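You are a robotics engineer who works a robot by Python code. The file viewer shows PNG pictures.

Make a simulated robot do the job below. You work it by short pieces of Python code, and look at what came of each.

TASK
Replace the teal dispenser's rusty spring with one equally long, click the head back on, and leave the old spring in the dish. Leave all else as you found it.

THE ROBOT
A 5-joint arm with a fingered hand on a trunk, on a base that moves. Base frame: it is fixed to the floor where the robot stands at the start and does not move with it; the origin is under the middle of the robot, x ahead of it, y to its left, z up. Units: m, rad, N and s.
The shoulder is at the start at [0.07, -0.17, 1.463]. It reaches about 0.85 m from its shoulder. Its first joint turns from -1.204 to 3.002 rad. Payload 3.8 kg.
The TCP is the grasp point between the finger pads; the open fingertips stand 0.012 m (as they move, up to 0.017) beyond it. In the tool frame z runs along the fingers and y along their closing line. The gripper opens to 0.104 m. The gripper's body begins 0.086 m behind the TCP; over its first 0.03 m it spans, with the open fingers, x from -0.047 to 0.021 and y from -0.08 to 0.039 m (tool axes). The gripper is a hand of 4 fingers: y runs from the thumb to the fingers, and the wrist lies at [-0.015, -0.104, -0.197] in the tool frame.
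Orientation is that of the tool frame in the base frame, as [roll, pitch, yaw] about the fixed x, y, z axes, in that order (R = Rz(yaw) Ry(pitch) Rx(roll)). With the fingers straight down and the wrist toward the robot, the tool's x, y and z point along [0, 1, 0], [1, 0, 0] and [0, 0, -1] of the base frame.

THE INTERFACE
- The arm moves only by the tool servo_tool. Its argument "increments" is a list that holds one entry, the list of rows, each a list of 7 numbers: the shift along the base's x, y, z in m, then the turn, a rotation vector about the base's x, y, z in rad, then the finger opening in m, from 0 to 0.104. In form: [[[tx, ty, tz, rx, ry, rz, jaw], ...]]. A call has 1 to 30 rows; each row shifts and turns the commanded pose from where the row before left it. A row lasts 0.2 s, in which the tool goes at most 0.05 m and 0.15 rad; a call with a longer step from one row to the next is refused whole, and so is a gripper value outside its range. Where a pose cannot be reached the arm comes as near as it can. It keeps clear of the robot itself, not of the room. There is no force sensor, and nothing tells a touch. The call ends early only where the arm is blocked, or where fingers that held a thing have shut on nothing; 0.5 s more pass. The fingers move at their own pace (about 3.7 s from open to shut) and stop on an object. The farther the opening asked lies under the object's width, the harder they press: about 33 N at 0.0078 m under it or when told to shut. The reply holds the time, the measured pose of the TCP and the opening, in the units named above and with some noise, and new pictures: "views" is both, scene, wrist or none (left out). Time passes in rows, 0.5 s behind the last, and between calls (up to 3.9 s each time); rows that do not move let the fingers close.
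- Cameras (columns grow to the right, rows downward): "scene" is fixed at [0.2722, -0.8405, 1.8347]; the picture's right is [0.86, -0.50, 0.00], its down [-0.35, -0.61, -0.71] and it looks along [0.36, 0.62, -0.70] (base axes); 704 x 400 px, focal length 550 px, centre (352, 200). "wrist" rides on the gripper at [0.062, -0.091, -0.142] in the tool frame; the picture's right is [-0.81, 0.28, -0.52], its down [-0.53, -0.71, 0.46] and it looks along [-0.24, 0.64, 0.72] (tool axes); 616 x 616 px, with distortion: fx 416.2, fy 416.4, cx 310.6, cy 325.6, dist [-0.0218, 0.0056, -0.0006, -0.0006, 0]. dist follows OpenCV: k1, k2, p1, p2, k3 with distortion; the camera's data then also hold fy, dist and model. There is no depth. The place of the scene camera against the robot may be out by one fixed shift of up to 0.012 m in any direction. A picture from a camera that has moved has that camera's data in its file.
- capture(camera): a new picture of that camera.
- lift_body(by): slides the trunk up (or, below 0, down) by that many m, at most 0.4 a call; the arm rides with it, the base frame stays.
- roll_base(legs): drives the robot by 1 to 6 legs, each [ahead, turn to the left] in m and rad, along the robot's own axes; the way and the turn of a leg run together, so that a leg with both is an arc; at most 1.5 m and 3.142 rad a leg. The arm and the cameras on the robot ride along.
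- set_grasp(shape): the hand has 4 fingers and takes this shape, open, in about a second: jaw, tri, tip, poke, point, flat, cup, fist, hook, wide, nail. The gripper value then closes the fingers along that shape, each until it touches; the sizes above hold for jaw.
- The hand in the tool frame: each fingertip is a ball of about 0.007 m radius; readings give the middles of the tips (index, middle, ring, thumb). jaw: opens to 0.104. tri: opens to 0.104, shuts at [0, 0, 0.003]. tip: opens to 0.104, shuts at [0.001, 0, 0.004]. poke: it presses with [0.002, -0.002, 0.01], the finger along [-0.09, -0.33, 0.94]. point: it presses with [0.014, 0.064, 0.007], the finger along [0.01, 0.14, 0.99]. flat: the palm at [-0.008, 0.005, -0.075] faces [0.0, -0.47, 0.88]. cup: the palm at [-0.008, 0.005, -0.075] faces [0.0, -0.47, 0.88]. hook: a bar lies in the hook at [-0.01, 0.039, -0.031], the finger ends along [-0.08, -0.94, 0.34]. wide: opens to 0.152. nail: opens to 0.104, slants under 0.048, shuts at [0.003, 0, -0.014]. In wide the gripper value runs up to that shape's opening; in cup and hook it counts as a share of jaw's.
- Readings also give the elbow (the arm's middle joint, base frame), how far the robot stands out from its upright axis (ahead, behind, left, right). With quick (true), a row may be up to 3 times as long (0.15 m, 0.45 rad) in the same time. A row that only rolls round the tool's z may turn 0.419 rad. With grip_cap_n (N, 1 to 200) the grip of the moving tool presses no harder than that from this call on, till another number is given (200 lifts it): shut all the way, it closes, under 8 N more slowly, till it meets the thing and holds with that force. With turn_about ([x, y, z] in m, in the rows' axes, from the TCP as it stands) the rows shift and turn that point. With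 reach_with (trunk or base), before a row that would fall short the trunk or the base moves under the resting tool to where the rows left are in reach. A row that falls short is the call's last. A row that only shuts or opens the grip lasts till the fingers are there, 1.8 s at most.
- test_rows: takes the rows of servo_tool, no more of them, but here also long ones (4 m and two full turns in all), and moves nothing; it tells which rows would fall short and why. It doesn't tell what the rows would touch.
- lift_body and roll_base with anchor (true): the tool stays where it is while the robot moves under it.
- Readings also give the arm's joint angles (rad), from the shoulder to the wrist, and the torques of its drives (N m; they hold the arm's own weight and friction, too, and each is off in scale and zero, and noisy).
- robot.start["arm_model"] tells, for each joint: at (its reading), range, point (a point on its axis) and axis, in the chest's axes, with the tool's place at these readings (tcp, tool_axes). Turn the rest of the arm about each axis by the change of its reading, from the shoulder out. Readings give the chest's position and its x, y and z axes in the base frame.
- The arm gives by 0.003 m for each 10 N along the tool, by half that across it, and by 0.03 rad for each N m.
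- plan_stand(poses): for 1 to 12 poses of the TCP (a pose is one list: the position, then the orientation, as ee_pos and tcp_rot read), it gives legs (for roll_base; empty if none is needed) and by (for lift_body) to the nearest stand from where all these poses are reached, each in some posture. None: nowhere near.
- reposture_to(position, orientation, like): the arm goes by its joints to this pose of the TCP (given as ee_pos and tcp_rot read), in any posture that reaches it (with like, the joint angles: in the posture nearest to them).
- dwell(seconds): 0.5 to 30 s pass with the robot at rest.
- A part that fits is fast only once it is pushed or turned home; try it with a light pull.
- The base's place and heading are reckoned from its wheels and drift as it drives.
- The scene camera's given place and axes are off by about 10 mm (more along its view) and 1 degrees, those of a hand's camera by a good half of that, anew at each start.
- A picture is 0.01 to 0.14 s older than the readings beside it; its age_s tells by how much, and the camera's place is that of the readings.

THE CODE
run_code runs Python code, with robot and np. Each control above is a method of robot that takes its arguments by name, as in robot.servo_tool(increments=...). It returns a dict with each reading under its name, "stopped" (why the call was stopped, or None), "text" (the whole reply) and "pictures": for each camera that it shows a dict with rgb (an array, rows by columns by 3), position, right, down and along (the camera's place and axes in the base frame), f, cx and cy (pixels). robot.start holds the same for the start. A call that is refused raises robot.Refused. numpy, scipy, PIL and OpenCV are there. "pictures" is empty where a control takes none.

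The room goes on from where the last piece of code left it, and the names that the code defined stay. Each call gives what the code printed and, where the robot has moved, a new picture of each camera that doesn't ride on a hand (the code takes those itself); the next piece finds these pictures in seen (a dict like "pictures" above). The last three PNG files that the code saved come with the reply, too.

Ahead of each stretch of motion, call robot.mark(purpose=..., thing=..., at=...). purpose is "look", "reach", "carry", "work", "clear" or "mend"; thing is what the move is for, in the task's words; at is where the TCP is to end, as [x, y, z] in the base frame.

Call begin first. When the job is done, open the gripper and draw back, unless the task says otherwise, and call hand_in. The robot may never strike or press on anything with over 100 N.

Request:
begin()

```text
The code runs in /workdir/runs/start0.
time_s: 0.0
ee_pos: [0.4012, -0.2966, 1.1139]
tcp_rot: [-3.14, 0.0, 1.571]
grip_width: 0.1036
shape: jaw
fingertips: [[0.0067, 0.0585, 0.0027], [-0.0106, 0.0588, 0.0042], [-0.0284, 0.0579, -0.0009], [0.0001, -0.0592, 0.0018]]
joint angles: [-0.925, 2.135, 0.0, 2.321, 0.0, -0.75, 2.135]
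joint torques: [8.45, 4.75, 0.25, 1.3, 0.04, -0.53, -0.05]
elbow: [0.232, -0.4563, 1.5491]
trunk travel left (down, up): [-0.915, 0.025]
robot x, y, heading: [0.0009, -0.0001, 0.0]
stands out: [0.477, 0.272, 0.309, 0.537]
chest position: [-0.0003, -0.0001, 1.4631]
chest axes: [[1.0, 0.0, 0.0], [0.0, 1.0, 0.0002], [0.0, -0.0002, 1.0]]
at 0 s; pictures: scene
```

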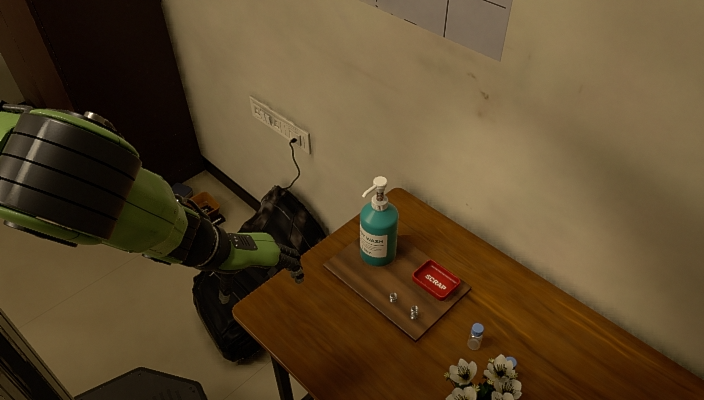

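```python
from PIL import Image
import cv2
print({k:v for k,v in robot.start.items() if k not in('pictures',)})
s=robot.capture(camera='scene'); w=robot.capture(camera='wrist')
S=s['pictures']['scene']; W=w['pictures']['wrist']
for P in (S,W): print({k:v for k,v in P.items() if k!='rgb'})
def crop(P,x0,y0,x1,y1,k,name):
    rgb=P['rgb'] if isinstance(P,dict) else P
    im=Image.fromarray(np.asarray(rgb).astype(np.uint8)).crop((x0,y0,x1,y1)).resize((int((x1-x0)*k),int((y1-y0)*k)),Image.BICUBIC); im.save(name)
crop(S,310,160,500,350,5,'a.png')
Image.fromarray(W['rgb']).save('w.png')
```

```text
{'stopped': None, 'text': 'time_s: 0.0\nee_pos: [0.4012, -0.2966, 1.1139]\ntcp_rot: [-3.14, 0.0, 1.571]\ngrip_width: 0.1036\nshape: jaw\nfingertips: [[0.0067, 0.0585, 0.0027], [-0.0106, 0.0588, 0.0042], [-0.0284, 0.0579, -0.0009], [0.0001, -0.0592, 0.0018]]\njoint angles: [-0.925, 2.135, 0.0, 2.321, 0.0, -0.75, 2.135]\njoint torques: [8.45, 4.75, 0.25, 1.3, 0.04, -0.53, -0.05]\nelbow: [0.232, -0.4563, 1.5491]\ntrunk travel left (down, up): [-0.915, 0.025]\nrobot x, y, heading: [0.0009, -0.0001, 0.0]\nstands out: [0.477, 0.272, 0.309, 0.537]\nchest position: [-0.0003, -0.0001, 1.4631]\nchest axes: [[1.0, 0.0, 0.0], [0.0, 1.0, 0.0002], [0.0, -0.0002, 1.0]]', 'time_s': 0.0, 'ee_pos': [0.4012, -0.2966, 1.1139], 'tcp_rot': [-3.14, 0.0, 1.571], 'grip_width': 0.1036, 'shape': 'jaw', 'fingertips': [[0.0067, 0.0585, 0.0027], [-0.0106, 0.0588, 0.0042], [-0.0284, 0.0579, -0.0009], [0.0001, -0.0592, 0.0018]], 'joint angles': [-0.925, 2.135, 0.0, 2.321, 0.0, -0.75, 2.135], 'joint torques': [8.45, 4.75, 0.25, 1.3, 0.04, -0.53, -0.05], 'elbow': [0.232, -0.4563, 1.5491], 'trunk travel left (down, up)': [-0.915, 0.025], 'robot x, y, heading': [0.0009, -0.0001, 0.0], 'stands out': [0.477, 0.272, 0.309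, 0.537], 'chest position': [-0.0003, -0.0001, 1.4631], 'chest axes': [[1.0, 0.0, 0.0], [0.0, 1.0, 0.0002], [0.0, -0.0002, 1.0]], 'arm_model': {'at': [-0.92485, 2.13436, 0.0, 2.32129, 0.0, -0.75032, 2.13419], 'range': [[-1.15192, 2.96706], [-0.40143, 2.56563], [0.0, 0.0], [0.03491, 2.51327], [0.0, 0.0], [-2.00713, 2.00713], [-3.00197, 3.00197]], 'point': [[0.0699, -0.1001, 0.0001], [0.0699, -0.1692, 0.0001], [0.1134, -0.2553, 0.0329], [0.2326, -0.4562, 0.0857], [0.2676, -0.4223, 0.0036], [0.2963, -0.3112, -0.1512], [0.3294, -0.3112, -0.1952]], 'axis': [[0.0, -1.0, 0.0002], [-0.6019, 0.0002, 0.7986], [0.0, 0.0, 0.0], [0.6751, 0.5343, 0.5087], [0.0, 0.0, 0.0], [0.6751, 0.5343, 0.5087], [0.6019, -0.0001, -0.7986]], 'slides': [False, False, False, False, False, False, False], 'tcp': [0.4008, -0.2962, -0.3485], 'tool_axes': [[-0.0002, 1.0, -0.0002], [1.0, 0.0002, 0.0001], [0.0001, -0.0002, -1.0]]}}
{'position': array([ 0.2722, -0.8405,  1.8347]), 'right': array([ 0.8642, -0.5031,  0.    ]), 'down': array([-0.3525, -0.6056, -0.7134]), 'along': array([ 0.3589,  0.6166, -0.7007]), 'f': 549.5, 'cx': 352.0, 'cy': 200.0, 'age_s': 0.085}
{'position': array([ 0.3112, -0.2339,  1.2548]), 'right': array([ 0.2748, -0.8109,  0.5168]), 'down': array([-0.7128, -0.5325, -0.4565]), 'along': array([ 0.6454, -0.2428, -0.7243]), 'f': 416.2, 'cx': 310.6, 'cy': 325.6, 'fy': 416.4, 'dist': array([-0.0218,  0.0056, -0.0006, -0.0006,  0.    ]), 'model': 'radial', 'age_s': 0.043}
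at 0 s; pictures: a.png, w.png
```

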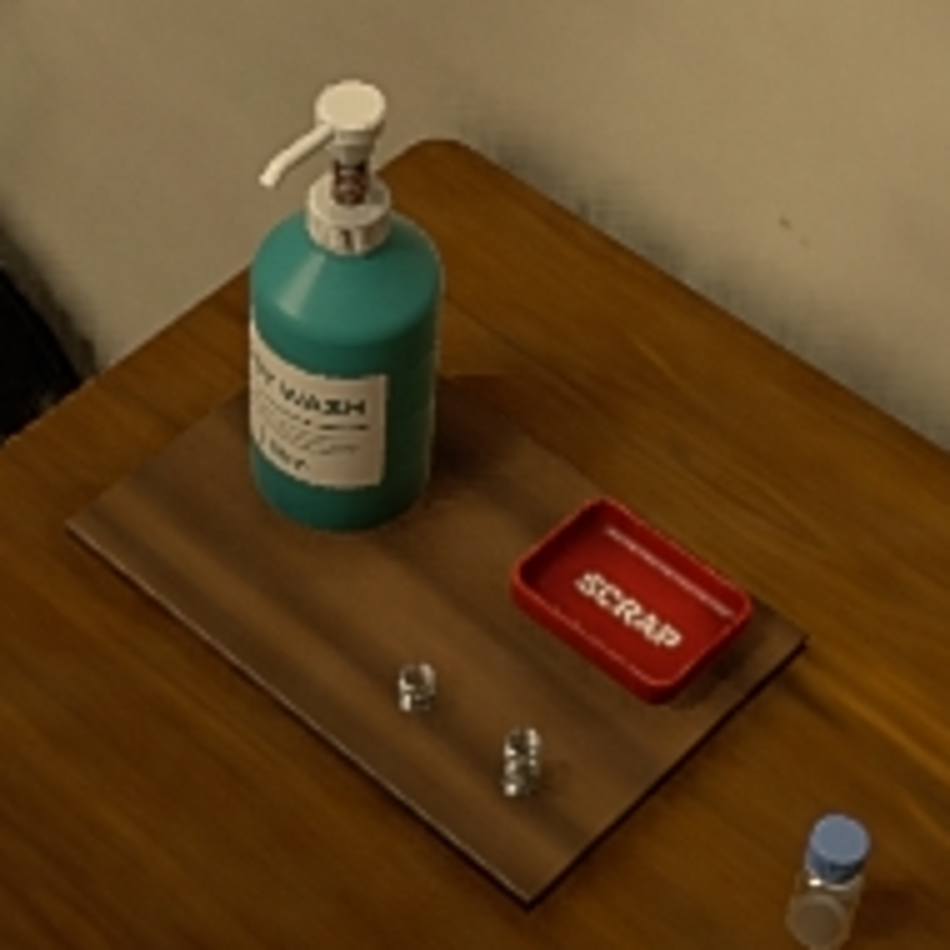

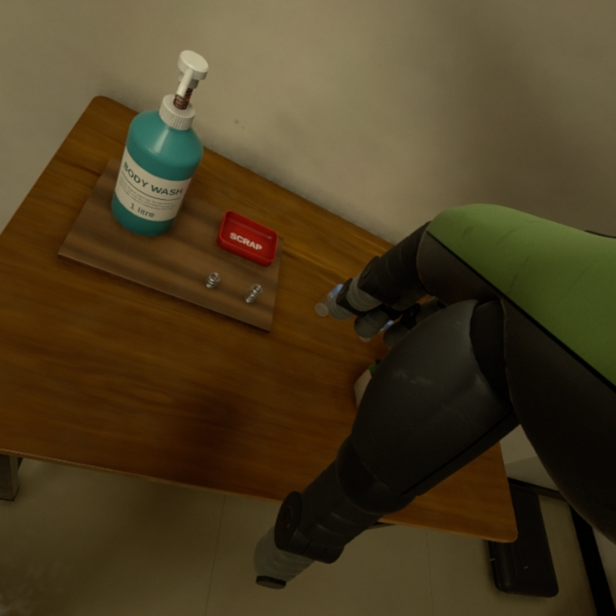

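```python
def avg(cam,n=8):
    L=[robot.capture(camera=cam)['pictures'][cam] for i in range(n)]
    P=dict(L[-1]); P['rgb']=np.mean([l['rgb'].astype(float) for l in L],0)
    for k in ('position','right','down','along'): P[k]=np.mean([l[k] for l in L],0)
    return P
S0=avg('scene'); W0=avg('wrist')
def crop(P,x0,y0,x1,y1,k,name,g=1.0,grid=10):
    from PIL import ImageDraw
    rgb=P['rgb'] if isinstance(P,dict) else P
    a=np.clip(255*(np.asarray(rgb,float)/255)**(1/g),0,255).astype(np.uint8)
    im=Image.fromarray(a).crop((x0,y0,x1,y1)).resize((int((x1-x0)*k),int((y1-y0)*k)),Image.BICUBIC)
    d=ImageDraw.Draw(im)
    if grid:
        for x in range((x0//grid+1)*grid,x1,grid):
            X=(x-x0+.5)*k; d.line([(X,0),(X,6)],fill=(255,255,0)); d.text((X-8,7),str(x),fill=(255,255,0))
        for y in range((y0//grid+1)*grid,y1,grid):
            Y=(y-y0+.5)*k; d.line([(0,Y),(6,Y)],fill=(255,255,0)); d.text((8,Y-5),str(y),fill=(255,255,0))
    im.save(name); return im
crop(S0,350,168,410,228,15,'a.png',1.3)
crop(W0,145,40,235,140,10,'b.png',1.3)
crop(W0,190,200,300,335,7,'c.png',1.3)
```

```text
at 0 s; pictures: a.png, b.png, c.png
```

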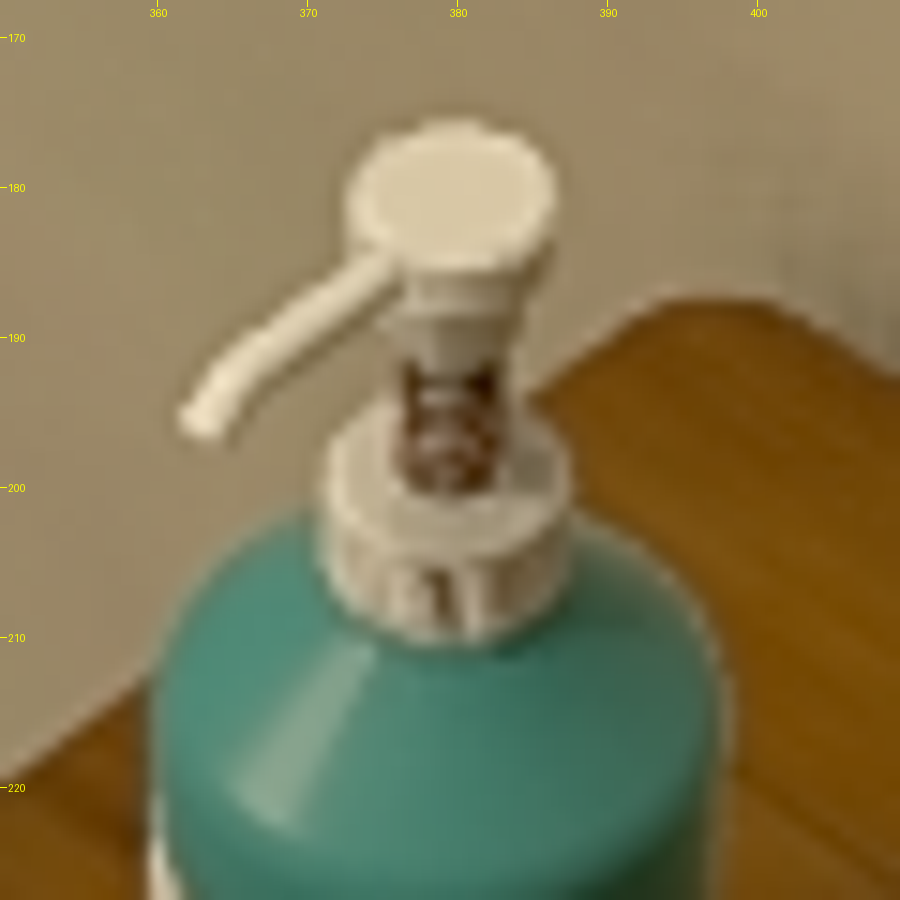

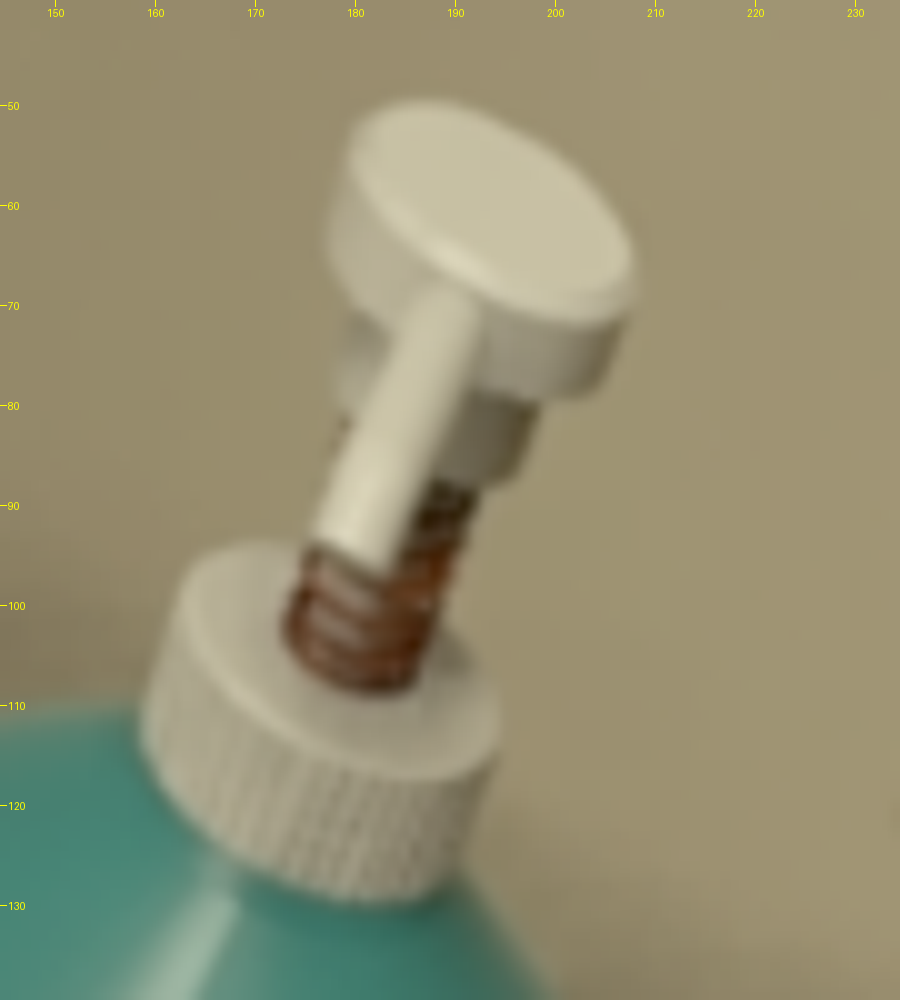

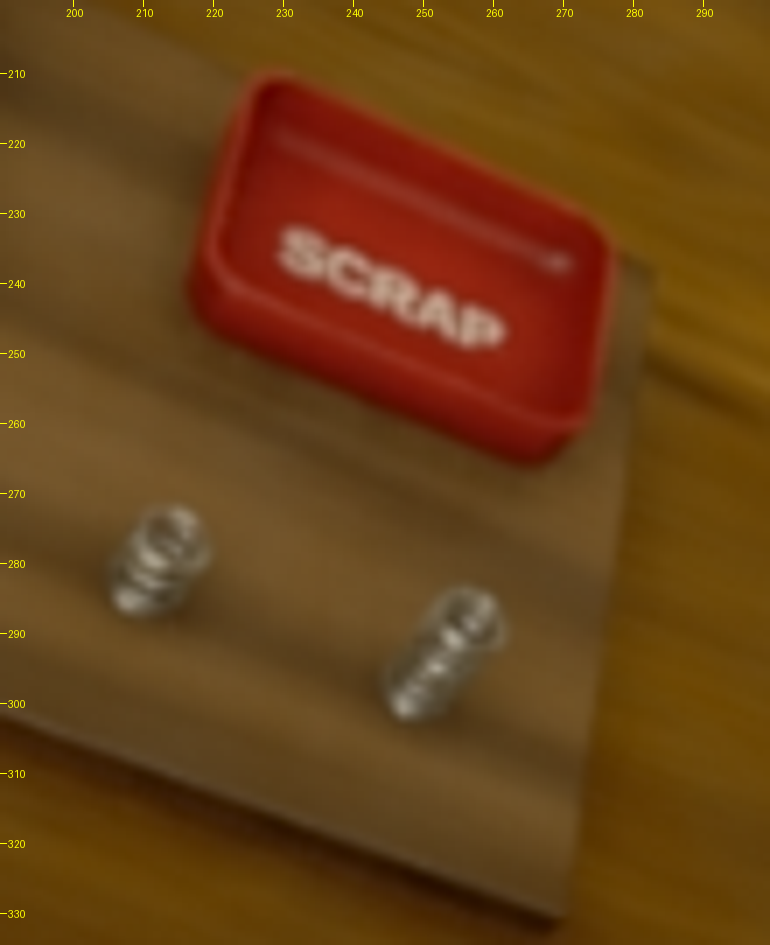

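```python
from scipy.spatial.transform import Rotation as Rot
from scipy.optimize import least_squares
def ray(P,u,v):
    K=np.array([[P['f'],0,P['cx']],[0,P.get('fy',P['f']),P['cy']],[0,0,1]])
    if 'dist' in P: x,y=cv2.undistortPoints(np.array([[[u,v]]],float),K,np.array(P['dist'],float))[0,0]
    else: x,y=(u-P['cx'])/P['f'],(v-P['cy'])/P['f']
    d=x*P['right']+y*P['down']+P['along']; return np.array(P['position']),d/np.linalg.norm(d)
def proj(P,X):
    X=np.atleast_2d(X)-P['position']
    c=np.stack([X@P['right'],X@P['down'],X@P['along']],1)
    K=np.array([[P['f'],0,P['cx']],[0,P.get('fy',P['f']),P['cy']],[0,0,1]])
    return cv2.projectPoints(c,np.zeros(3),np.zeros(3),K,np.array(P.get('dist',np.zeros(5)),float))[0][:,0]
def tri(*obs):
    A=np.zeros((3,3));b=np.zeros(3);R=[ray(*o) for o in obs]
    for o,d in R:
        M=np.eye(3)-np.outer(d,d);A+=M;b+=M@o
    X=np.linalg.solve(A,b)
    return X,[round(float(np.linalg.norm(np.cross(X-o,d))),4) for o,d in R]
def onz(P,u,v,z):
    o,d=ray(P,u,v);return o+d*(z-o[2])/d[2]
np.set_printoptions(precision=4,suppress=True)
pairs={'headtop':((379.6,180.5),(193.8,60)),'collartop':((379.3,199),(179,105)),'spout':((362.8,196),(179,95)),
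'short_top':((393.1,295),(214.3,276.5)),'long_top':((414.2,308),(256.5,287.8)),
'board_near_right':((415.6,340),(269.5,330.5)),'board_near_left':((323,264),(58.5,252.5)),'board_far_right':((471,287),(283,238)),'scrap':((435.3,281.7),(245,240.7))}
for k,(a,b) in pairs.items(): print(k,*tri((S0,*a),(W0,*b)))
crop(S0,380,255,480,345,10,'a.png',1.3)
crop(W0,40,140,220,290,5,'b.png',1.3)
crop(S0,0,0,704,400,2,'c.png',1.5,50)
```

```text
headtop [ 0.789  -0.0785  0.9893] [0.0038, 0.0038]
collartop [ 0.7901 -0.0788  0.9293] [0.0045, 0.0045]
spout [ 0.736  -0.0925  0.9768] [0.0046, 0.0046]
short_top [ 0.7402 -0.2254  0.7558] [0.0073, 0.0073]
long_top [ 0.7556 -0.2884  0.7704] [0.0074, 0.0074]
board_near_right [ 0.7234 -0.3434  0.7384] [0.0076, 0.0076]
board_near_left [ 0.6503 -0.0389  0.7282] [0.0074, 0.0074]
board_far_right [ 0.9269 -0.2909  0.7374] [0.0067, 0.0067]
scrap [ 0.86   -0.2349  0.7394] [0.0067, 0.0067]
at 0 s; pictures: a.png, b.png, c.png
```

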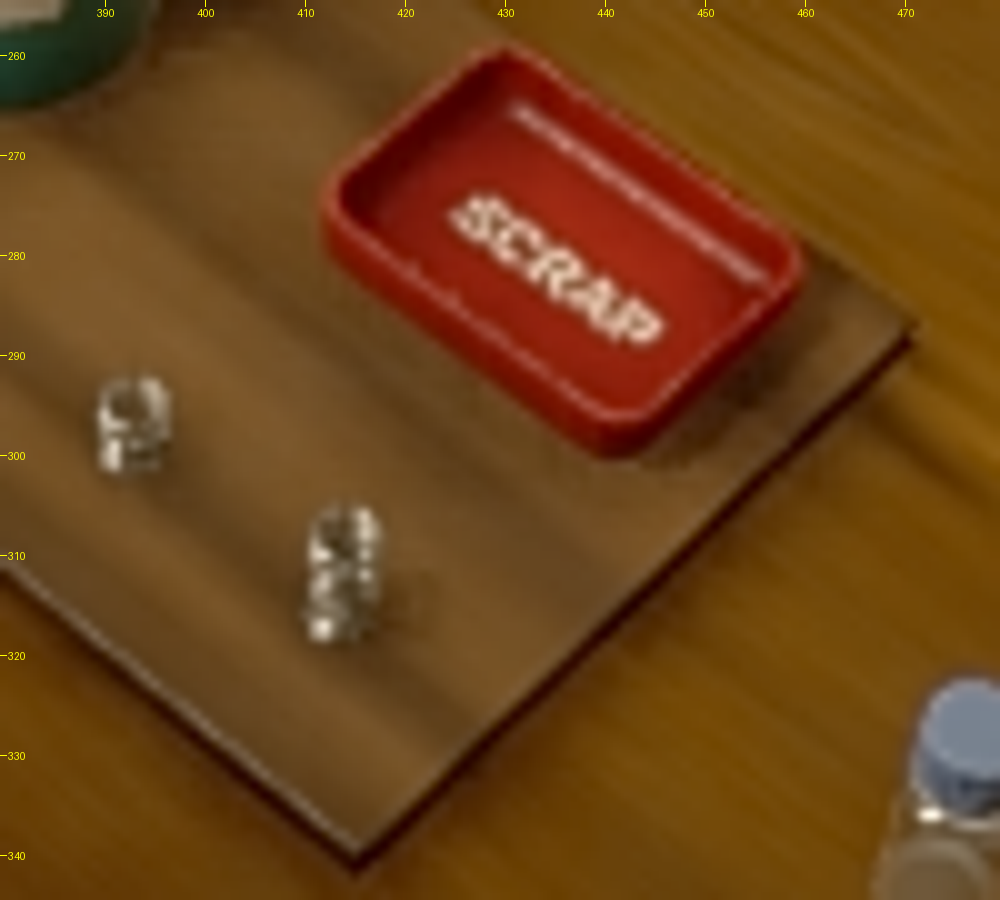

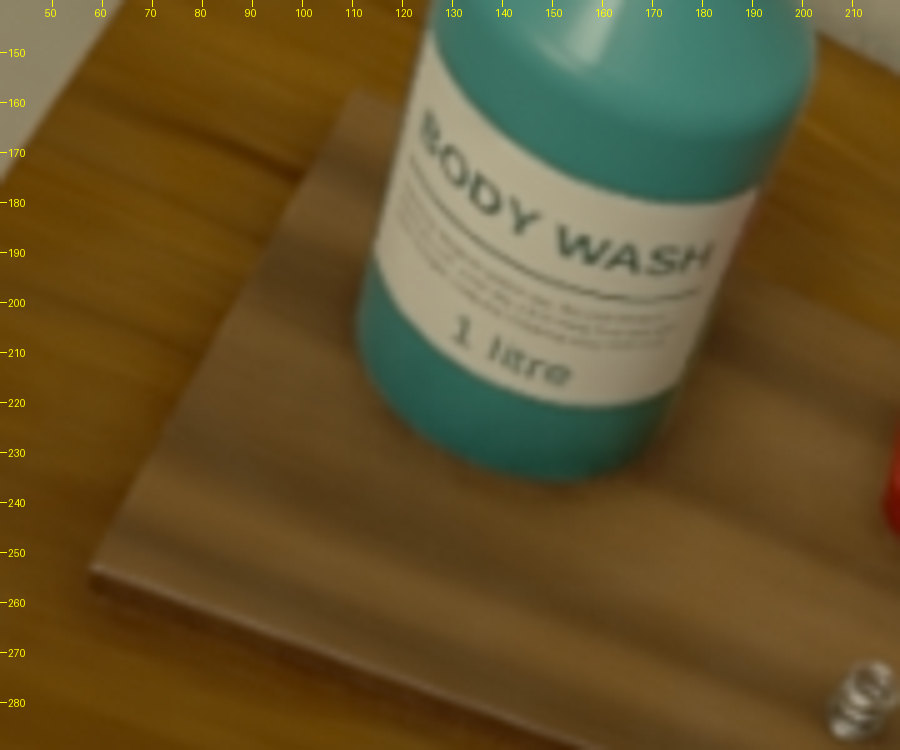

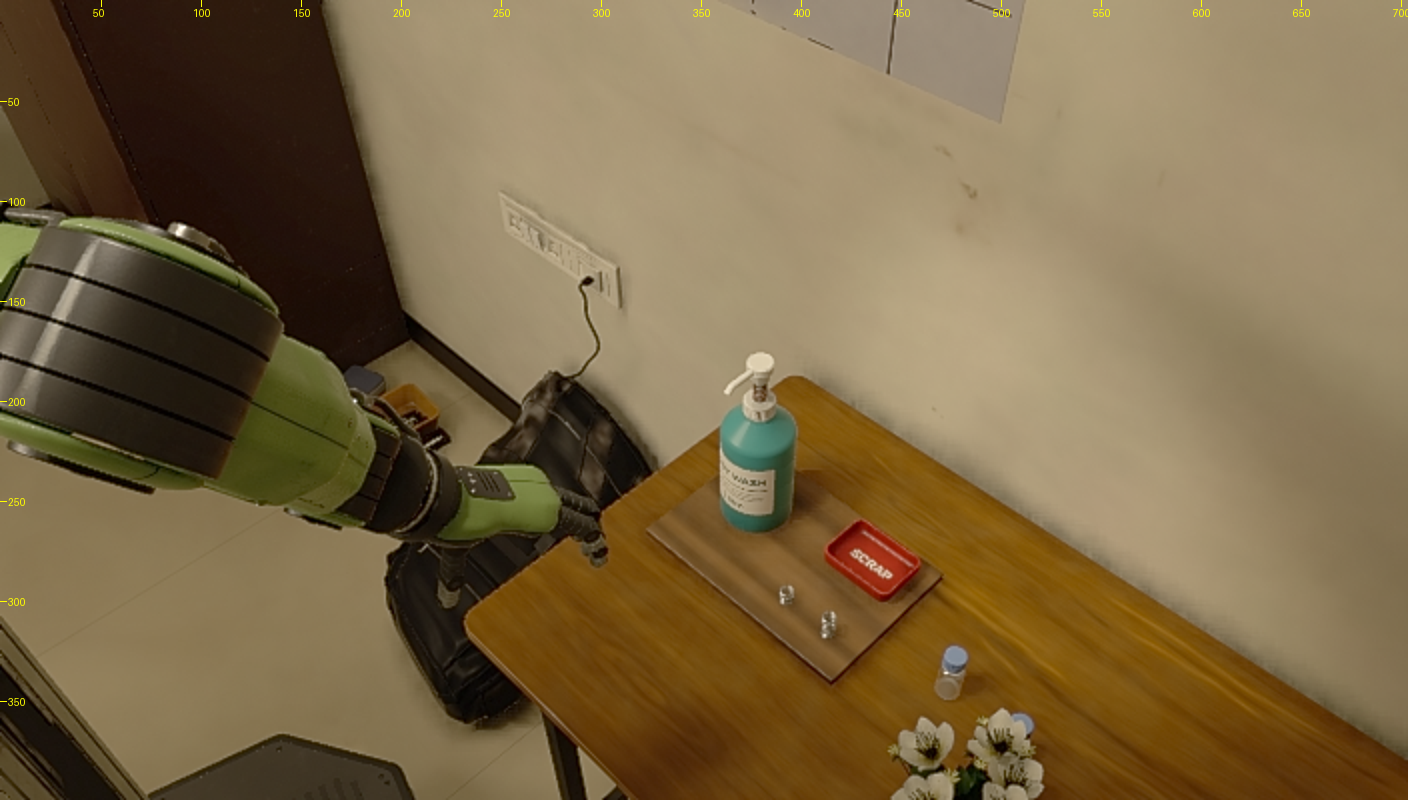

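```python
zt=0.727
for n,p in {'tbl near-left S':(232,311),'tbl far-left S':(396,187),'near edge S':(315,400),'far edge S':(704,382),'small bottle':(474,344)}.items(): print(n,onz(S0,*p,zt))
for n,p in {'near edge W':(0,450),'near right W':(517,541),'far-left W':(98,95),'far edge':(390,240),'small bottle':(322,309),'vase':(360,390)}.items(): print(n,onz(W0,*p,zt))
print('leg',onz(S0,285,399,0.4), 'base corner',onz(S0,200,383,0.25),onz(S0,140,368,0.25), 'bag',onz(S0,230,360,0.05),onz(S0,195,290,0.05))
AM=robot.start['arm_model']
at=np.array(AM['at']);PT=np.array(AM['point']);AX=np.array(AM['axis']);RG=np.array(AM['range']);idx=[0,1,3,5,6]
R0=np.array(AM['tool_axes']).T; T0=np.array(AM['tcp'])
def fk(q5,pts=False):
    R=np.eye(3);t=np.zeros(3);L=[]
    for i,q in zip(idx,q5):
        L.append(R@PT[i]+t)
        Ri=Rot.from_rotvec(AX[i]/np.linalg.norm(AX[i])*(q-at[i])).as_matrix()
        t=t+R@(PT[i]-Ri@PT[i]);R=R@Ri
    if pts: return L
    return R@T0+t,R@R0
Rdown=np.array([[0,1,0],[1,0,0],[0,0,-1.]]).T
def Rz(a): return Rot.from_rotvec([0,0,a]).as_matrix()
def ik_xy(x,y,R,q0):
    def f(q):
        p,Rq=fk(q);return np.r_[p[0]-x,p[1]-y,0.3*Rot.from_matrix(Rq@R.T).as_rotvec()]
    r=least_squares(f,np.clip(q0,RG[idx,0]+1e-3,RG[idx,1]-1e-3),bounds=(RG[idx,0],RG[idx,1]))
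    return r.x,fk(r.x)[0][2],np.linalg.norm(r.fun)
rng=np.random.default_rng(0)
for yaw in (0,30,60,90):
  for (x,y) in ((0.5,-0.08),(0.6,-0.08),(0.5,-0.28),(0.6,-0.24),(0.5,0.1)):
    sols=[]
    for k in range(8):
        q,z,e=ik_xy(x,y,Rz(np.radians(yaw))@Rdown,rng.uniform(RG[idx,0],RG[idx,1]))
        if e<1e-3 and not any(np.abs(q-s[0]).max()<0.05 for s in sols): sols.append((q,z))
    print(yaw,x,y,[(np.round(q,2).tolist(),round(z,3)) for q,z in sols])
```

```text
tbl near-left S [ 0.402  -0.0484  0.727 ]
tbl far-left S [0.9792 0.1163 0.727 ]
near edge S [ 0.4711 -0.3445  0.727 ]
far edge S [ 1.2129 -0.7297  0.727 ]
small bottle [ 0.8442 -0.4085  0.727 ]
near edge W [ 0.4049 -0.1463  0.727 ]
near right W [ 0.6188 -0.9301  0.727 ]
far-left W [0.9585 0.1052 0.727 ]
far edge [ 1.1499 -0.52    0.727 ]
small bottle [ 0.8309 -0.4199  0.727 ]
vase [ 0.7196 -0.5373  0.727 ]
leg [ 0.4605 -0.1544  0.4   ] base corner [0.2763 0.0953 0.25  ] [0.1303 0.2384 0.25  ] bag [0.3987 0.2439 0.05  ] [0.3906 0.6028 0.05  ]
0 0.5 -0.08 []
0 0.6 -0.08 [([2.22, -0.12, 0.37, -1.94, 0.12], np.float64(0.252))]
0 0.5 -0.28 []
0 0.6 -0.24 []
0 0.5 0.1 []
30 0.5 -0.08 []
30 0.6 -0.08 []
30 0.5 -0.28 [([-0.67, 2.37, 1.99, 0.02, 1.98], np.float64(-0.242))]
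30 0.6 -0.24 []
30 0.5 0.1 []
60 0.5 -0.08 []
60 0.6 -0.08 []
60 0.5 -0.28 []
60 0.6 -0.24 []
60 0.5 0.1 []
90 0.5 -0.08 []
90 0.6 -0.08 []
90 0.5 -0.28 []
90 0.6 -0.24 []
90 0.5 0.1 []
at 0 s; pictures: none, as the robot has not moved
```

```python
def ik_pos(p,q0,zax=np.array([0,0,-1.]),tax=np.array([0,0,1.])):
    def f(q):
        pp,Rq=fk(q);return np.r_[pp-p,0.3*(Rq@tax-zax)]
    r=least_squares(f,np.clip(q0,RG[idx,0]+1e-3,RG[idx,1]-1e-3),bounds=(RG[idx,0],RG[idx,1]))
    Rq=fk(r.x)[1]
    return r.x,np.degrees(np.arctan2(Rq[1,1],Rq[0,1])),np.linalg.norm(r.fun)
def allsol(p,n=10,**k):
    sols=[]
    for i in range(n):
        q,yw,e=ik_pos(np.array(p),rng.uniform(RG[idx,0],RG[idx,1]),**k)
        if e<1e-3 and not any(np.abs(q-s[0]).max()<0.05 for s in sols): sols.append((q,yw))
    return sols
import time
t=time.time()
for z in (-0.25,-0.4,-0.55):
  for x in (0.45,0.6):
    for y in (-0.35,-0.25,-0.155,-0.05,0.05):
      print(x,y,z,[(np.round(q,2).tolist(),round(float(w))) for q,w in allsol((x,y,z),6)])
print(time.time()-t)
```

```text
0.45 -0.35 -0.25 []
0.45 -0.25 -0.25 [([-0.64, 2.3, 2.08, 0.16, 1.65], 50)]
0.45 -0.155 -0.25 []
0.45 -0.05 -0.25 []
0.45 0.05 -0.25 []
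0.6 -0.35 -0.25 [([0.66, 0.39, 1.69, -1.81, 0.52], -39), ([-0.87, 2.54, 1.62, 0.02, 2.49], 3)]
0.6 -0.25 -0.25 [([0.63, 0.2, 1.81, -1.83, 0.27], -19)]
0.6 -0.155 -0.25 [([0.64, 0.0, 1.83, -1.82, 0.0], 0)]
0.6 -0.05 -0.25 [([0.66, -0.22, 1.75, -1.8, -0.29], 21)]
0.6 0.05 -0.25 [([0.71, -0.4, 1.58, -1.74, -0.51], 39)]
0.45 -0.35 -0.4 [([0.01, 0.5, 2.05, -1.64, 0.93], -47)]
0.45 -0.25 -0.4 [([-0.02, 0.28, 2.16, -1.55, 0.47], -22)]
0.45 -0.155 -0.4 [([-0.01, 0.0, 2.19, -1.53, 0.0], 0)]
0.45 -0.05 -0.4 [([0.02, -0.29, 2.12, -1.55, -0.5], 24)]
0.45 0.05 -0.4 []
0.6 -0.35 -0.4 [([0.43, 0.35, 1.49, -1.38, 0.54], -34)]
0.6 -0.25 -0.4 [([0.4, 0.18, 1.61, -1.39, 0.28], -17)]
0.6 -0.155 -0.4 [([0.4, 0.0, 1.63, -1.38, 0.0], 0)]
0.6 -0.05 -0.4 [([0.43, -0.19, 1.56, -1.37, -0.3], 18)]
0.6 0.05 -0.4 []
0.45 -0.35 -0.55 [([-0.09, 0.4, 1.62, -1.0, 0.7], -32)]
0.45 -0.25 -0.55 [([-0.12, 0.21, 1.72, -0.99, 0.35], -15), ([0.6, 0.11, 0.75, -1.99, 3.0], -177)]
0.45 -0.155 -0.55 [([-0.11, 0.0, 1.75, -0.99, 0.0], 0)]
0.45 -0.05 -0.55 [([0.66, -0.21, 0.6, -1.9, -2.86], 175)]
0.45 0.05 -0.55 []
0.6 -0.35 -0.55 [([0.41, 0.29, 1.0, -0.83, 0.44], -28)]
0.6 -0.25 -0.55 [([0.36, 0.15, 1.14, -0.87, 0.23], -14)]
0.6 -0.155 -0.55 [([0.35, 0.0, 1.17, -0.87, 0.0], 0)]
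0.6 -0.05 -0.55 [([0.39, -0.16, 1.09, -0.85, -0.24], 15)]
0.6 0.05 -0.55 [([0.49, -0.29, 0.88, -0.79, -0.44], 28)]
1.5169310569763184
at 0 s; pictures: none, as the robot has not moved
```

```python
sh=np.array([0.07,-0.169])
for z in (-0.15,-0.25,-0.35,-0.45):
  for d in (0.45,0.55):
    for az in (0,-15,-30,-45,-60,-80):
      p=(*(sh+d*np.array([np.cos(np.radians(az)),np.sin(np.radians(az))])),z)
      print(z,d,az,[(np.round(q,2).tolist(),round(float(w-az))) for q,w in allsol(p,8)])
for p in [(193,282),(193,298),(205,330),(222,355),(235,362),(262,350)]: print(p,onz(S0,*p,0.0),onz(S0,*p,0.1),onz(S0,*p,0.2))
crop(S0,0,240,330,400,4,'a.png',1.8,20)
crop(W0,0,400,616,616,2,'b.png',1.8,50)
```

```text
-0.15 0.45 0 []
-0.15 0.45 -15 [([-0.51, 2.4, 1.78, 0.58, 1.75], 68)]
-0.15 0.45 -30 []
-0.15 0.45 -45 []
-0.15 0.45 -60 []
-0.15 0.45 -80 []
-0.15 0.55 0 [([0.9, 0.03, 1.75, -2.0, 0.03], -3)]
-0.15 0.55 -15 []
-0.15 0.55 -30 [([-0.69, 2.26, 1.23, 0.9, 1.72], 72)]
-0.15 0.55 -45 [([-0.84, 2.11, 0.74, 1.49, 1.26], 106)]
-0.15 0.55 -60 [([-0.98, 1.94, 0.33, 1.84, 1.04], 121)]
-0.15 0.55 -80 []
-0.25 0.45 0 [([0.48, 0.04, 2.16, -2.0, 0.06], -4)]
-0.25 0.45 -15 [([-0.69, 2.37, 1.99, -0.04, 2.05], 40)]
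-0.25 0.45 -30 [([-0.89, 2.28, 1.34, 1.15, 0.92], 122), ([-0.97, 2.37, 1.24, 1.3, 0.71], 137)]
-0.25 0.45 -45 []
-0.25 0.45 -60 []
-0.25 0.45 -80 []
-0.25 0.55 0 [([0.68, 0.03, 1.74, -1.78, 0.04], -3)]
-0.25 0.55 -15 [([0.65, 0.32, 1.74, -1.81, 0.43], -16)]
-0.25 0.55 -30 [([-0.79, 2.2, 1.45, 0.4, 1.91], 51)]
-0.25 0.55 -45 [([-0.87, 2.0, 0.99, 1.06, 1.37], 90)]
-0.25 0.55 -60 [([-0.99, 1.84, 0.61, 1.48, 1.08], 112)]
-0.25 0.55 -80 [([-1.06, 1.57, 0.21, 1.78, 0.94], 122)]
-0.35 0.45 0 [([0.26, 0.04, 2.05, -1.66, 0.06], -3)]
-0.35 0.45 -15 [([0.22, 0.33, 2.05, -1.71, 0.55], -15)]
-0.35 0.45 -30 [([-0.85, 1.99, 1.78, 0.06, 1.66], 54), ([0.18, 0.58, 2.0, -1.88, 1.11], -35)]
-0.35 0.45 -45 [([-1.07, 2.01, 1.21, 1.07, 0.82], 123)]
-0.35 0.45 -60 []
-0.35 0.45 -80 []
-0.35 0.55 0 [([0.51, 0.03, 1.64, -1.5, 0.04], -3)]
-0.35 0.55 -15 [([0.48, 0.3, 1.64, -1.54, 0.45], -14)]
-0.35 0.55 -30 [([0.42, 0.55, 1.59, -1.65, 0.92], -31), ([-1.07, 2.33, 1.58, -0.2, 2.52], 17)]
-0.35 0.55 -45 [([0.45, 0.73, 1.37, -1.92, 1.54], -64), ([-0.91, 1.88, 1.33, 0.32, 1.78], 52)]
-0.35 0.55 -60 [([0.98, 0.87, 0.3, -1.95, 2.36], 234), ([-0.94, 1.69, 0.9, 0.93, 1.32], 86)]
-0.35 0.55 -80 [([-1.01, 1.45, 0.48, 1.36, 1.08], 106)]
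-0.45 0.45 0 [([0.12, 0.03, 1.84, -1.32, 0.05], -3)]
-0.45 0.45 -15 [([0.09, 0.3, 1.84, -1.34, 0.5], -10)]
-0.45 0.45 -30 [([0.01, 0.53, 1.82, -1.45, 1.01], -22)]
-0.45 0.45 -45 []
-0.45 0.45 -60 [([-1.0, 1.54, 1.26, 0.62, 1.1], 90)]
-0.45 0.45 -80 [([-1.15, 1.4, 0.92, 1.09, 0.73], 124)]
-0.45 0.55 0 [([0.41, 0.03, 1.42, -1.19, 0.04], -2)]
-0.45 0.55 -15 [([0.38, 0.27, 1.43, -1.22, 0.43], -11)]
-0.45 0.55 -30 [([0.31, 0.5, 1.41, -1.31, 0.87], -23)]
-0.45 0.55 -45 [([0.3, 0.67, 1.26, -1.55, 1.45], -49)]
-0.45 0.55 -60 [([0.78, 0.78, 0.31, -1.65, 2.16], -105)]
-0.45 0.55 -80 [([-0.91, 1.28, 0.72, 0.8, 1.34], 76)]
(193, 282) [0.4    0.6865 0.    ] [0.3931 0.6033 0.1   ] [0.3861 0.5201 0.2   ]
(193, 298) [0.3741 0.6091 0.    ] [0.3685 0.5301 0.1   ] [0.363  0.4511 0.2   ]
(205, 330) [0.3657 0.4423 0.    ] [0.3606 0.3724 0.1   ] [0.3555 0.3024 0.2   ]
(222, 355) [ 0.3841  0.3084 -0.    ] [0.378  0.2458 0.1   ] [0.3719 0.1832 0.2   ]
(235, 362) [0.4151 0.2574 0.    ] [0.4073 0.1976 0.1   ] [0.3995 0.1378 0.2   ]
(262, 350) [0.5204 0.253  0.    ] [0.5069 0.1934 0.1   ] [0.4933 0.1338 0.2   ]
at 0 s; pictures: a.png, b.png
```

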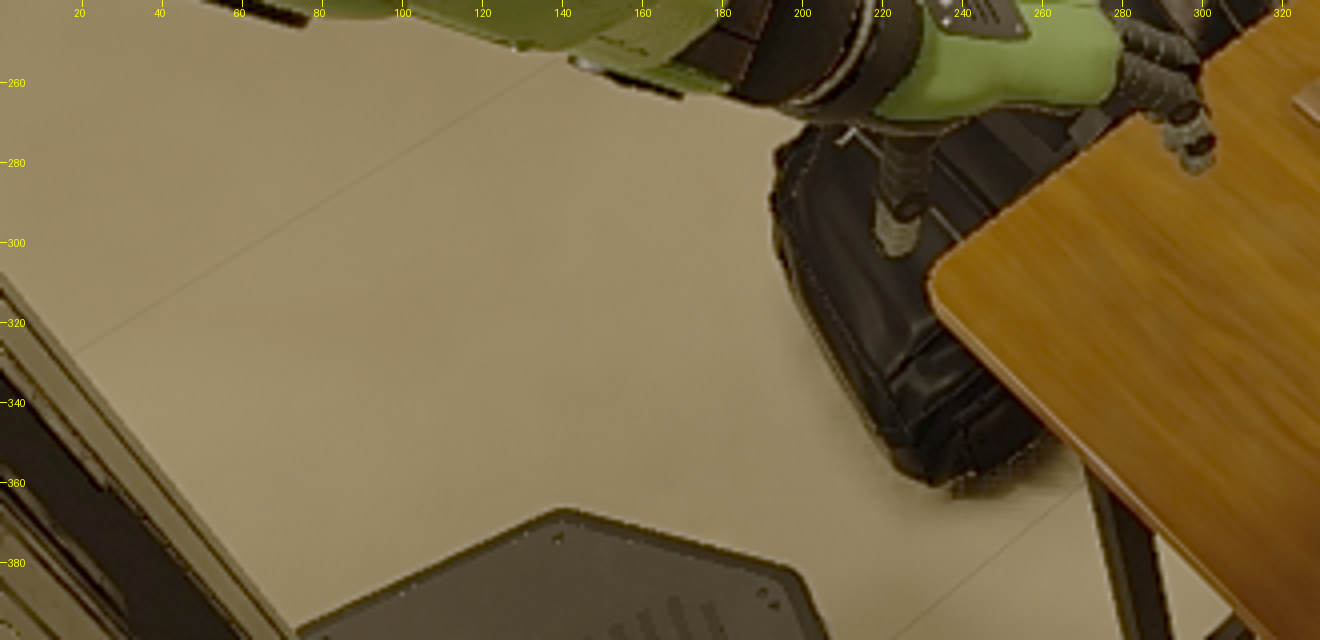

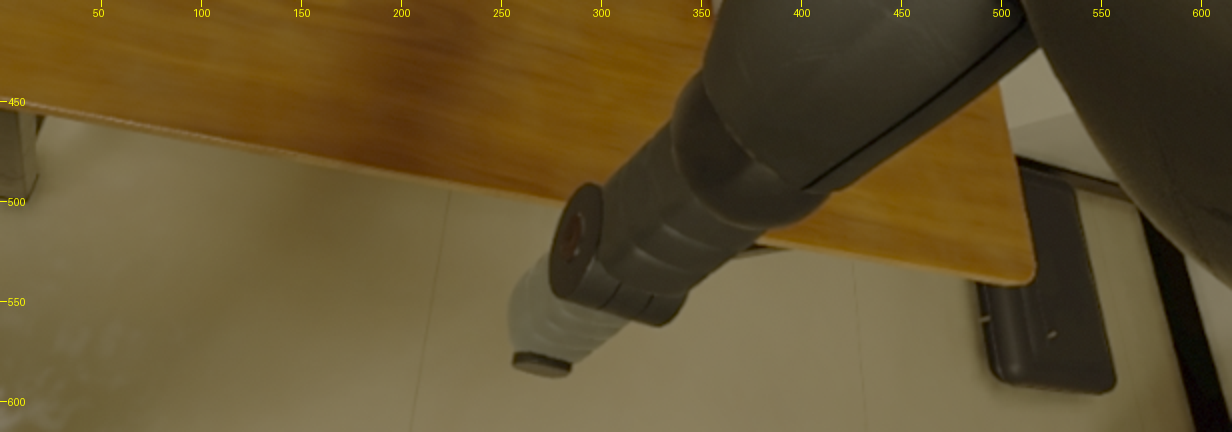

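```python
for rows in ([[0,0,-0.01,0,0,0,0.1]]*30,[[0,0,0.01,0,0,0,0.1]]*15,[[0,0,0,0,0,0.05,0.1]]*20,[[0.01,0,0,0,0,0,0.1]]*25):
    print(robot.test_rows(increments=[rows])['text']);print()
def pose(p,yaw): return list(map(float,p))+Rot.from_matrix(Rz(np.radians(yaw))@Rdown).as_euler('xyz').tolist()
for yaw in (-40,0,70,90,105):
    print(yaw,robot.plan_stand(poses=[pose((0.79,-0.078,0.985),yaw),pose((0.79,-0.078,1.04),yaw)])['text'])
print(onz(W0,10,498,0))
```

```text
would fall short: row 1, 2, 3, 4, 5, 6, 7, 8, 9, 10, 11, 12, 13, 14, 15, 16, 17, 18, 19, 20, 21, 22, 23, 24, 25, 26, 27, 28, 29, 30 (row 1: the arm can't take that pose from this posture; short by 0.008 m and 0.0 rad; the last pose is in reach with the trunk moved by -0.3 m; with reach_with the robot looks for a place from which the rows are in reach)
fingertips at the last pose, as now bent (base frame): [[0.459, -0.29, 0.811], [0.46, -0.307, 0.81], [0.46, -0.324, 0.814], [0.342, -0.296, 0.812]]

would fall short: row 1, 2, 3, 4, 5, 6, 7, 8, 9, 10, 11, 12, 13, 14, 15 (row 1: the arm can't take that pose from this posture; short by 0.009 m and 0.0 rad; no clear posture reaches the last pose from here; with reach_with the robot looks for a place from which the rows are in reach)
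fingertips at the last pose, as now bent (base frame): [[0.459, -0.29, 1.261], [0.46, -0.307, 1.26], [0.46, -0.324, 1.264], [0.342, -0.296, 1.262]]

would fall short: row 6, 9, 20 (row 6: the arm can't take that pose from this posture; short by 0.002 m and 0.052 rad; another posture of the arm reaches the last pose; with reach_with the robot looks for a place from which the rows are in reach)
fingertips at the last pose, as now bent (base frame): [[0.427, -0.244, 1.111], [0.442, -0.253, 1.11], [0.456, -0.262, 1.114], [0.369, -0.346, 1.112]]

would fall short: row 3, 5, 8, 11, 16, 17, 18, 19, 20, 21, 22, 23, 24, 25 (row 3: the arm can't take that pose from this posture; short by 0.012 m and 0.0 rad; no clear posture reaches the last pose from here; it does with the tool turned by [-0.262, 0.0, 0.0] rad about the base axes; with reach_with the robot looks for a place from which the rows are in reach)
fingertips at the last pose, as now bent (base frame): [[0.709, -0.29, 1.111], [0.71, -0.307, 1.11], [0.71, -0.324, 1.114], [0.592, -0.296, 1.112]]

-40 legs: None
by: None
0 legs: [[0.15, 0.0], [0.0, 0.262]]
by: 0.0
70 legs: [[0.0, -1.012], [0.7075, 0.0], [0.0, 2.059]]
by: -0.2
90 legs: None
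by: None
105 legs: None
by: None
[ 0.4523 -0.1113  0.    ]
at 0 s; pictures: scene
```

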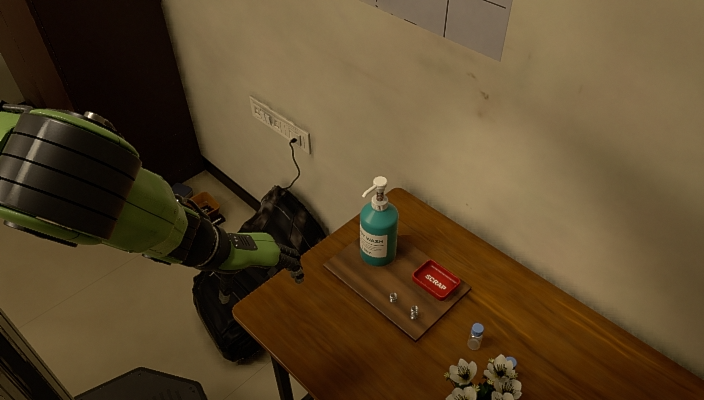

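```python
def to_chest(p,st):
    bx,by,h,cz=st
    return Rz(-h)@(np.array(p)-[bx,by,cz])
targets={'head':(0.785,-0.08,0.985),'headup':(0.785,-0.08,1.045),'spr':(0.785,-0.08,0.95),'long':(0.752,-0.29,0.757),'short':(0.738,-0.227,0.75),'dish':(0.855,-0.235,0.765),'park':(0.63,-0.16,0.752)}
res=[]
for bx in (0.05,0.08,0.11,0.14):
 for by in (0.0,0.03,0.06,0.09):
  if np.hypot(bx-0.452,by+0.111)<0.36 or np.hypot(bx-0.39,by-0.22)<0.335: continue
  for hd in (18,22,26,30,34):
   for cz in (1.25,1.3,1.35):
    st=(bx,by,np.radians(hd),cz);ok=True;out={}
    for k in ('head','headup','dish','long','spr','short','park'):
        q,yw,e=ik_pos(to_chest(targets[k],st),[0.4,0.4,1.4,-1.3,0.8])
        mg=np.minimum(q-RG[idx,0],RG[idx,1]-q).min()
        if e>1e-4 or mg<0.05: 
            out[k]=None
            if k in('head','headup'): ok=False;break
        else: out[k]=(round(yw+hd),round(float(q[2]),2),round(float(mg),2))
    if ok: res.append((sum(v is None for v in out.values()),out['head'][0],(bx,by,hd,cz),out))
res.sort(key=lambda r:(r[0],r[1]))
for n in (0,1,2):
  for r in [r for r in res if r[0]==n][:8]: print(r)
```

```text
(0, -26, (0.08, 0.0, 30, 1.25), {'head': (-26, 1.65, 0.18), 'headup': (-25, 1.67, 0.05), 'dish': (-35, 0.6, 0.57), 'long': (-68, 1.08, 0.61), 'spr': (-25, 1.62, 0.27), 'short': (-48, 1.32, 0.69), 'park': (-25, 1.84, 0.68)})
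(0, -25, (0.08, 0.03, 26, 1.25), {'head': (-25, 1.62, 0.22), 'headup': (-25, 1.65, 0.09), 'dish': (-32, 0.43, 0.4), 'long': (-61, 1.06, 0.73), 'spr': (-24, 1.59, 0.31), 'short': (-45, 1.28, 0.76), 'park': (-27, 1.8, 0.71)})
(0, -25, (0.11, 0.03, 26, 1.3), {'head': (-25, 1.71, 0.27), 'headup': (-27, 1.76, 0.11), 'dish': (-31, 0.44, 0.41), 'long': (-55, 1.07, 0.88), 'spr': (-23, 1.67, 0.38), 'short': (-38, 1.26, 0.94), 'park': (-16, 1.73, 0.78)})
(0, -19, (0.11, 0.03, 22, 1.25), {'head': (-19, 1.73, 0.2), 'headup': (-19, 1.76, 0.06), 'dish': (-32, 0.75, 0.72), 'long': (-55, 1.24, 0.72), 'spr': (-18, 1.71, 0.29), 'short': (-39, 1.41, 0.77), 'park': (-20, 1.88, 0.64)})
(0, -18, (0.08, 0.0, 26, 1.25), {'head': (-18, 1.63, 0.25), 'headup': (-18, 1.65, 0.11), 'dish': (-29, 0.55, 0.51), 'long': (-53, 1.15, 0.74), 'spr': (-18, 1.6, 0.34), 'short': (-38, 1.33, 0.79), 'park': (-19, 1.82, 0.7)})
(0, -18, (0.08, 0.03, 22, 1.25), {'head': (-18, 1.6, 0.28), 'headup': (-18, 1.62, 0.15), 'dish': (-26, 0.22, 0.18), 'long': (-50, 1.09, 0.83), 'spr': (-17, 1.57, 0.37), 'short': (-37, 1.27, 0.84), 'park': (-22, 1.78, 0.73)})
(0, -18, (0.11, 0.03, 22, 1.3), {'head': (-18, 1.69, 0.33), 'headup': (-19, 1.74, 0.17), 'dish': (-26, 0.27, 0.23), 'long': (-45, 1.08, 0.98), 'spr': (-17, 1.64, 0.44), 'short': (-32, 1.24, 0.92), 'park': (-14, 1.71, 0.8)})
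(0, -13, (0.11, 0.03, 18, 1.25), {'head': (-13, 1.7, 0.25), 'headup': (-13, 1.72, 0.11), 'dish': (-27, 0.69, 0.65), 'long': (-45, 1.24, 0.81), 'spr': (-12, 1.67, 0.34), 'short': (-32, 1.39, 0.84), 'park': (-17, 1.85, 0.66)})
(1, -47, (0.08, 0.06, 34, 1.35), {'head': (-47, 1.49, 0.29), 'headup': (-51, 1.55, 0.12), 'dish': None, 'long': (-58, 0.37, 0.33), 'spr': (-44, 1.44, 0.42), 'short': (-49, 0.8, 0.76), 'park': (-21, 1.45, 0.83)})
(1, -47, (0.08, 0.09, 30, 1.3), {'head': (-47, 1.53, 0.21), 'headup': (-48, 1.58, 0.07), 'dish': None, 'long': (-71, 0.56, 0.52), 'spr': (-45, 1.49, 0.31), 'short': (-62, 0.92, 0.87), 'park': (-45, 1.59, 0.76)})
(1, -46, (0.05, 0.06, 34, 1.3), {'head': (-46, 1.42, 0.26), 'headup': (-46, 1.47, 0.13), 'dish': None, 'long': (-65, 0.42, 0.38), 'spr': (-44, 1.38, 0.36), 'short': (-60, 0.8, 0.77), 'park': (-49, 1.51, 0.7)})
(1, -44, (0.05, 0.09, 30, 1.25), {'head': (-44, 1.44, 0.21), 'headup': (-42, 1.47, 0.1), 'dish': None, 'long': (-72, 0.57, 0.54), 'spr': (-43, 1.41, 0.29), 'short': (-68, 0.91, 0.73), 'park': (-86, 1.43, 0.23)})
(1, -43, (0.05, 0.09, 30, 1.3), {'head': (-43, 1.4, 0.33), 'headup': (-44, 1.45, 0.19), 'dish': None, 'long': (-55, 0.26, 0.22), 'spr': (-41, 1.35, 0.42), 'short': (-54, 0.75, 0.72), 'park': (-47, 1.47, 0.76)})
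(1, -41, (0.11, 0.03, 34, 1.35), {'head': (-41, 1.65, 0.25), 'headup': (-45, 1.71, 0.06), 'dish': None, 'long': (-68, 0.74, 0.71), 'spr': (-37, 1.6, 0.38), 'short': (-43, 1.06, 1.03), 'park': (-8, 1.56, 0.75)})
(1, -39, (0.05, 0.03, 34, 1.25), {'head': (-39, 1.5, 0.18), 'headup': (-38, 1.53, 0.07), 'dish': None, 'long': (-79, 0.7, 0.67), 'spr': (-38, 1.47, 0.26), 'short': (-68, 1.02, 0.62), 'park': (-56, 1.66, 0.42)})
(1, -39, (0.08, 0.06, 30, 1.3), {'head': (-39, 1.57, 0.25), 'headup': (-41, 1.62, 0.1), 'dish': None, 'long': (-67, 0.72, 0.69), 'spr': (-37, 1.53, 0.35), 'short': (-53, 1.03, 0.89), 'park': (-31, 1.63, 0.88)})
(2, -57, (0.08, 0.09, 34, 1.35), {'head': (-57, 1.43, 0.25), 'headup': (-61, 1.49, 0.08), 'dish': None, 'long': None, 'spr': (-53, 1.38, 0.37), 'short': (-57, 0.66, 0.63), 'park': (-30, 1.42, 0.83)})
(2, -51, (0.05, 0.09, 34, 1.35), {'head': (-51, 1.31, 0.38), 'headup': (-54, 1.38, 0.21), 'dish': None, 'long': None, 'spr': (-48, 1.25, 0.49), 'short': (-46, 0.33, 0.3), 'park': (-38, 1.31, 0.96)})
(2, -44, (0.08, 0.09, 30, 1.35), {'head': (-44, 1.47, 0.36), 'headup': (-48, 1.54, 0.19), 'dish': None, 'long': None, 'spr': (-41, 1.42, 0.48), 'short': (-46, 0.7, 0.67), 'park': (-26, 1.41, 0.9)})
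(2, -43, (0.05, 0.06, 34, 1.35), {'head': (-43, 1.35, 0.41), 'headup': (-46, 1.43, 0.24), 'dish': None, 'long': None, 'spr': (-40, 1.3, 0.52), 'short': (-44, 0.54, 0.51), 'park': (-27, 1.35, 0.95)})
(2, -40, (0.05, 0.09, 30, 1.35), {'head': (-40, 1.33, 0.47), 'headup': (-43, 1.41, 0.3), 'dish': None, 'long': None, 'spr': (-38, 1.27, 0.58), 'short': (-40, 0.32, 0.28), 'park': (-30, 1.3, 1.01)})
(2, -35, (0.05, 0.03, 34, 1.35), {'head': (-35, 1.39, 0.44), 'headup': (-38, 1.46, 0.27), 'dish': None, 'long': None, 'spr': (-33, 1.33, 0.56), 'short': (-38, 0.67, 0.63), 'park': (-20, 1.38, 0.96)})
(2, -35, (0.08, 0.09, 26, 1.35), {'head': (-35, 1.47, 0.45), 'headup': (-38, 1.55, 0.27), 'dish': None, 'long': None, 'spr': (-32, 1.41, 0.56), 'short': (-39, 0.69, 0.66), 'park': (-24, 1.39, 0.97)})
(2, -34, (0.05, 0.06, 30, 1.35), {'head': (-34, 1.36, 0.49), 'headup': (-36, 1.44, 0.32), 'dish': None, 'long': None, 'spr': (-31, 1.3, 0.61), 'short': (-37, 0.53, 0.5), 'park': (-23, 1.33, 0.98)})
at 0 s; pictures: none, as the robot has not moved
```

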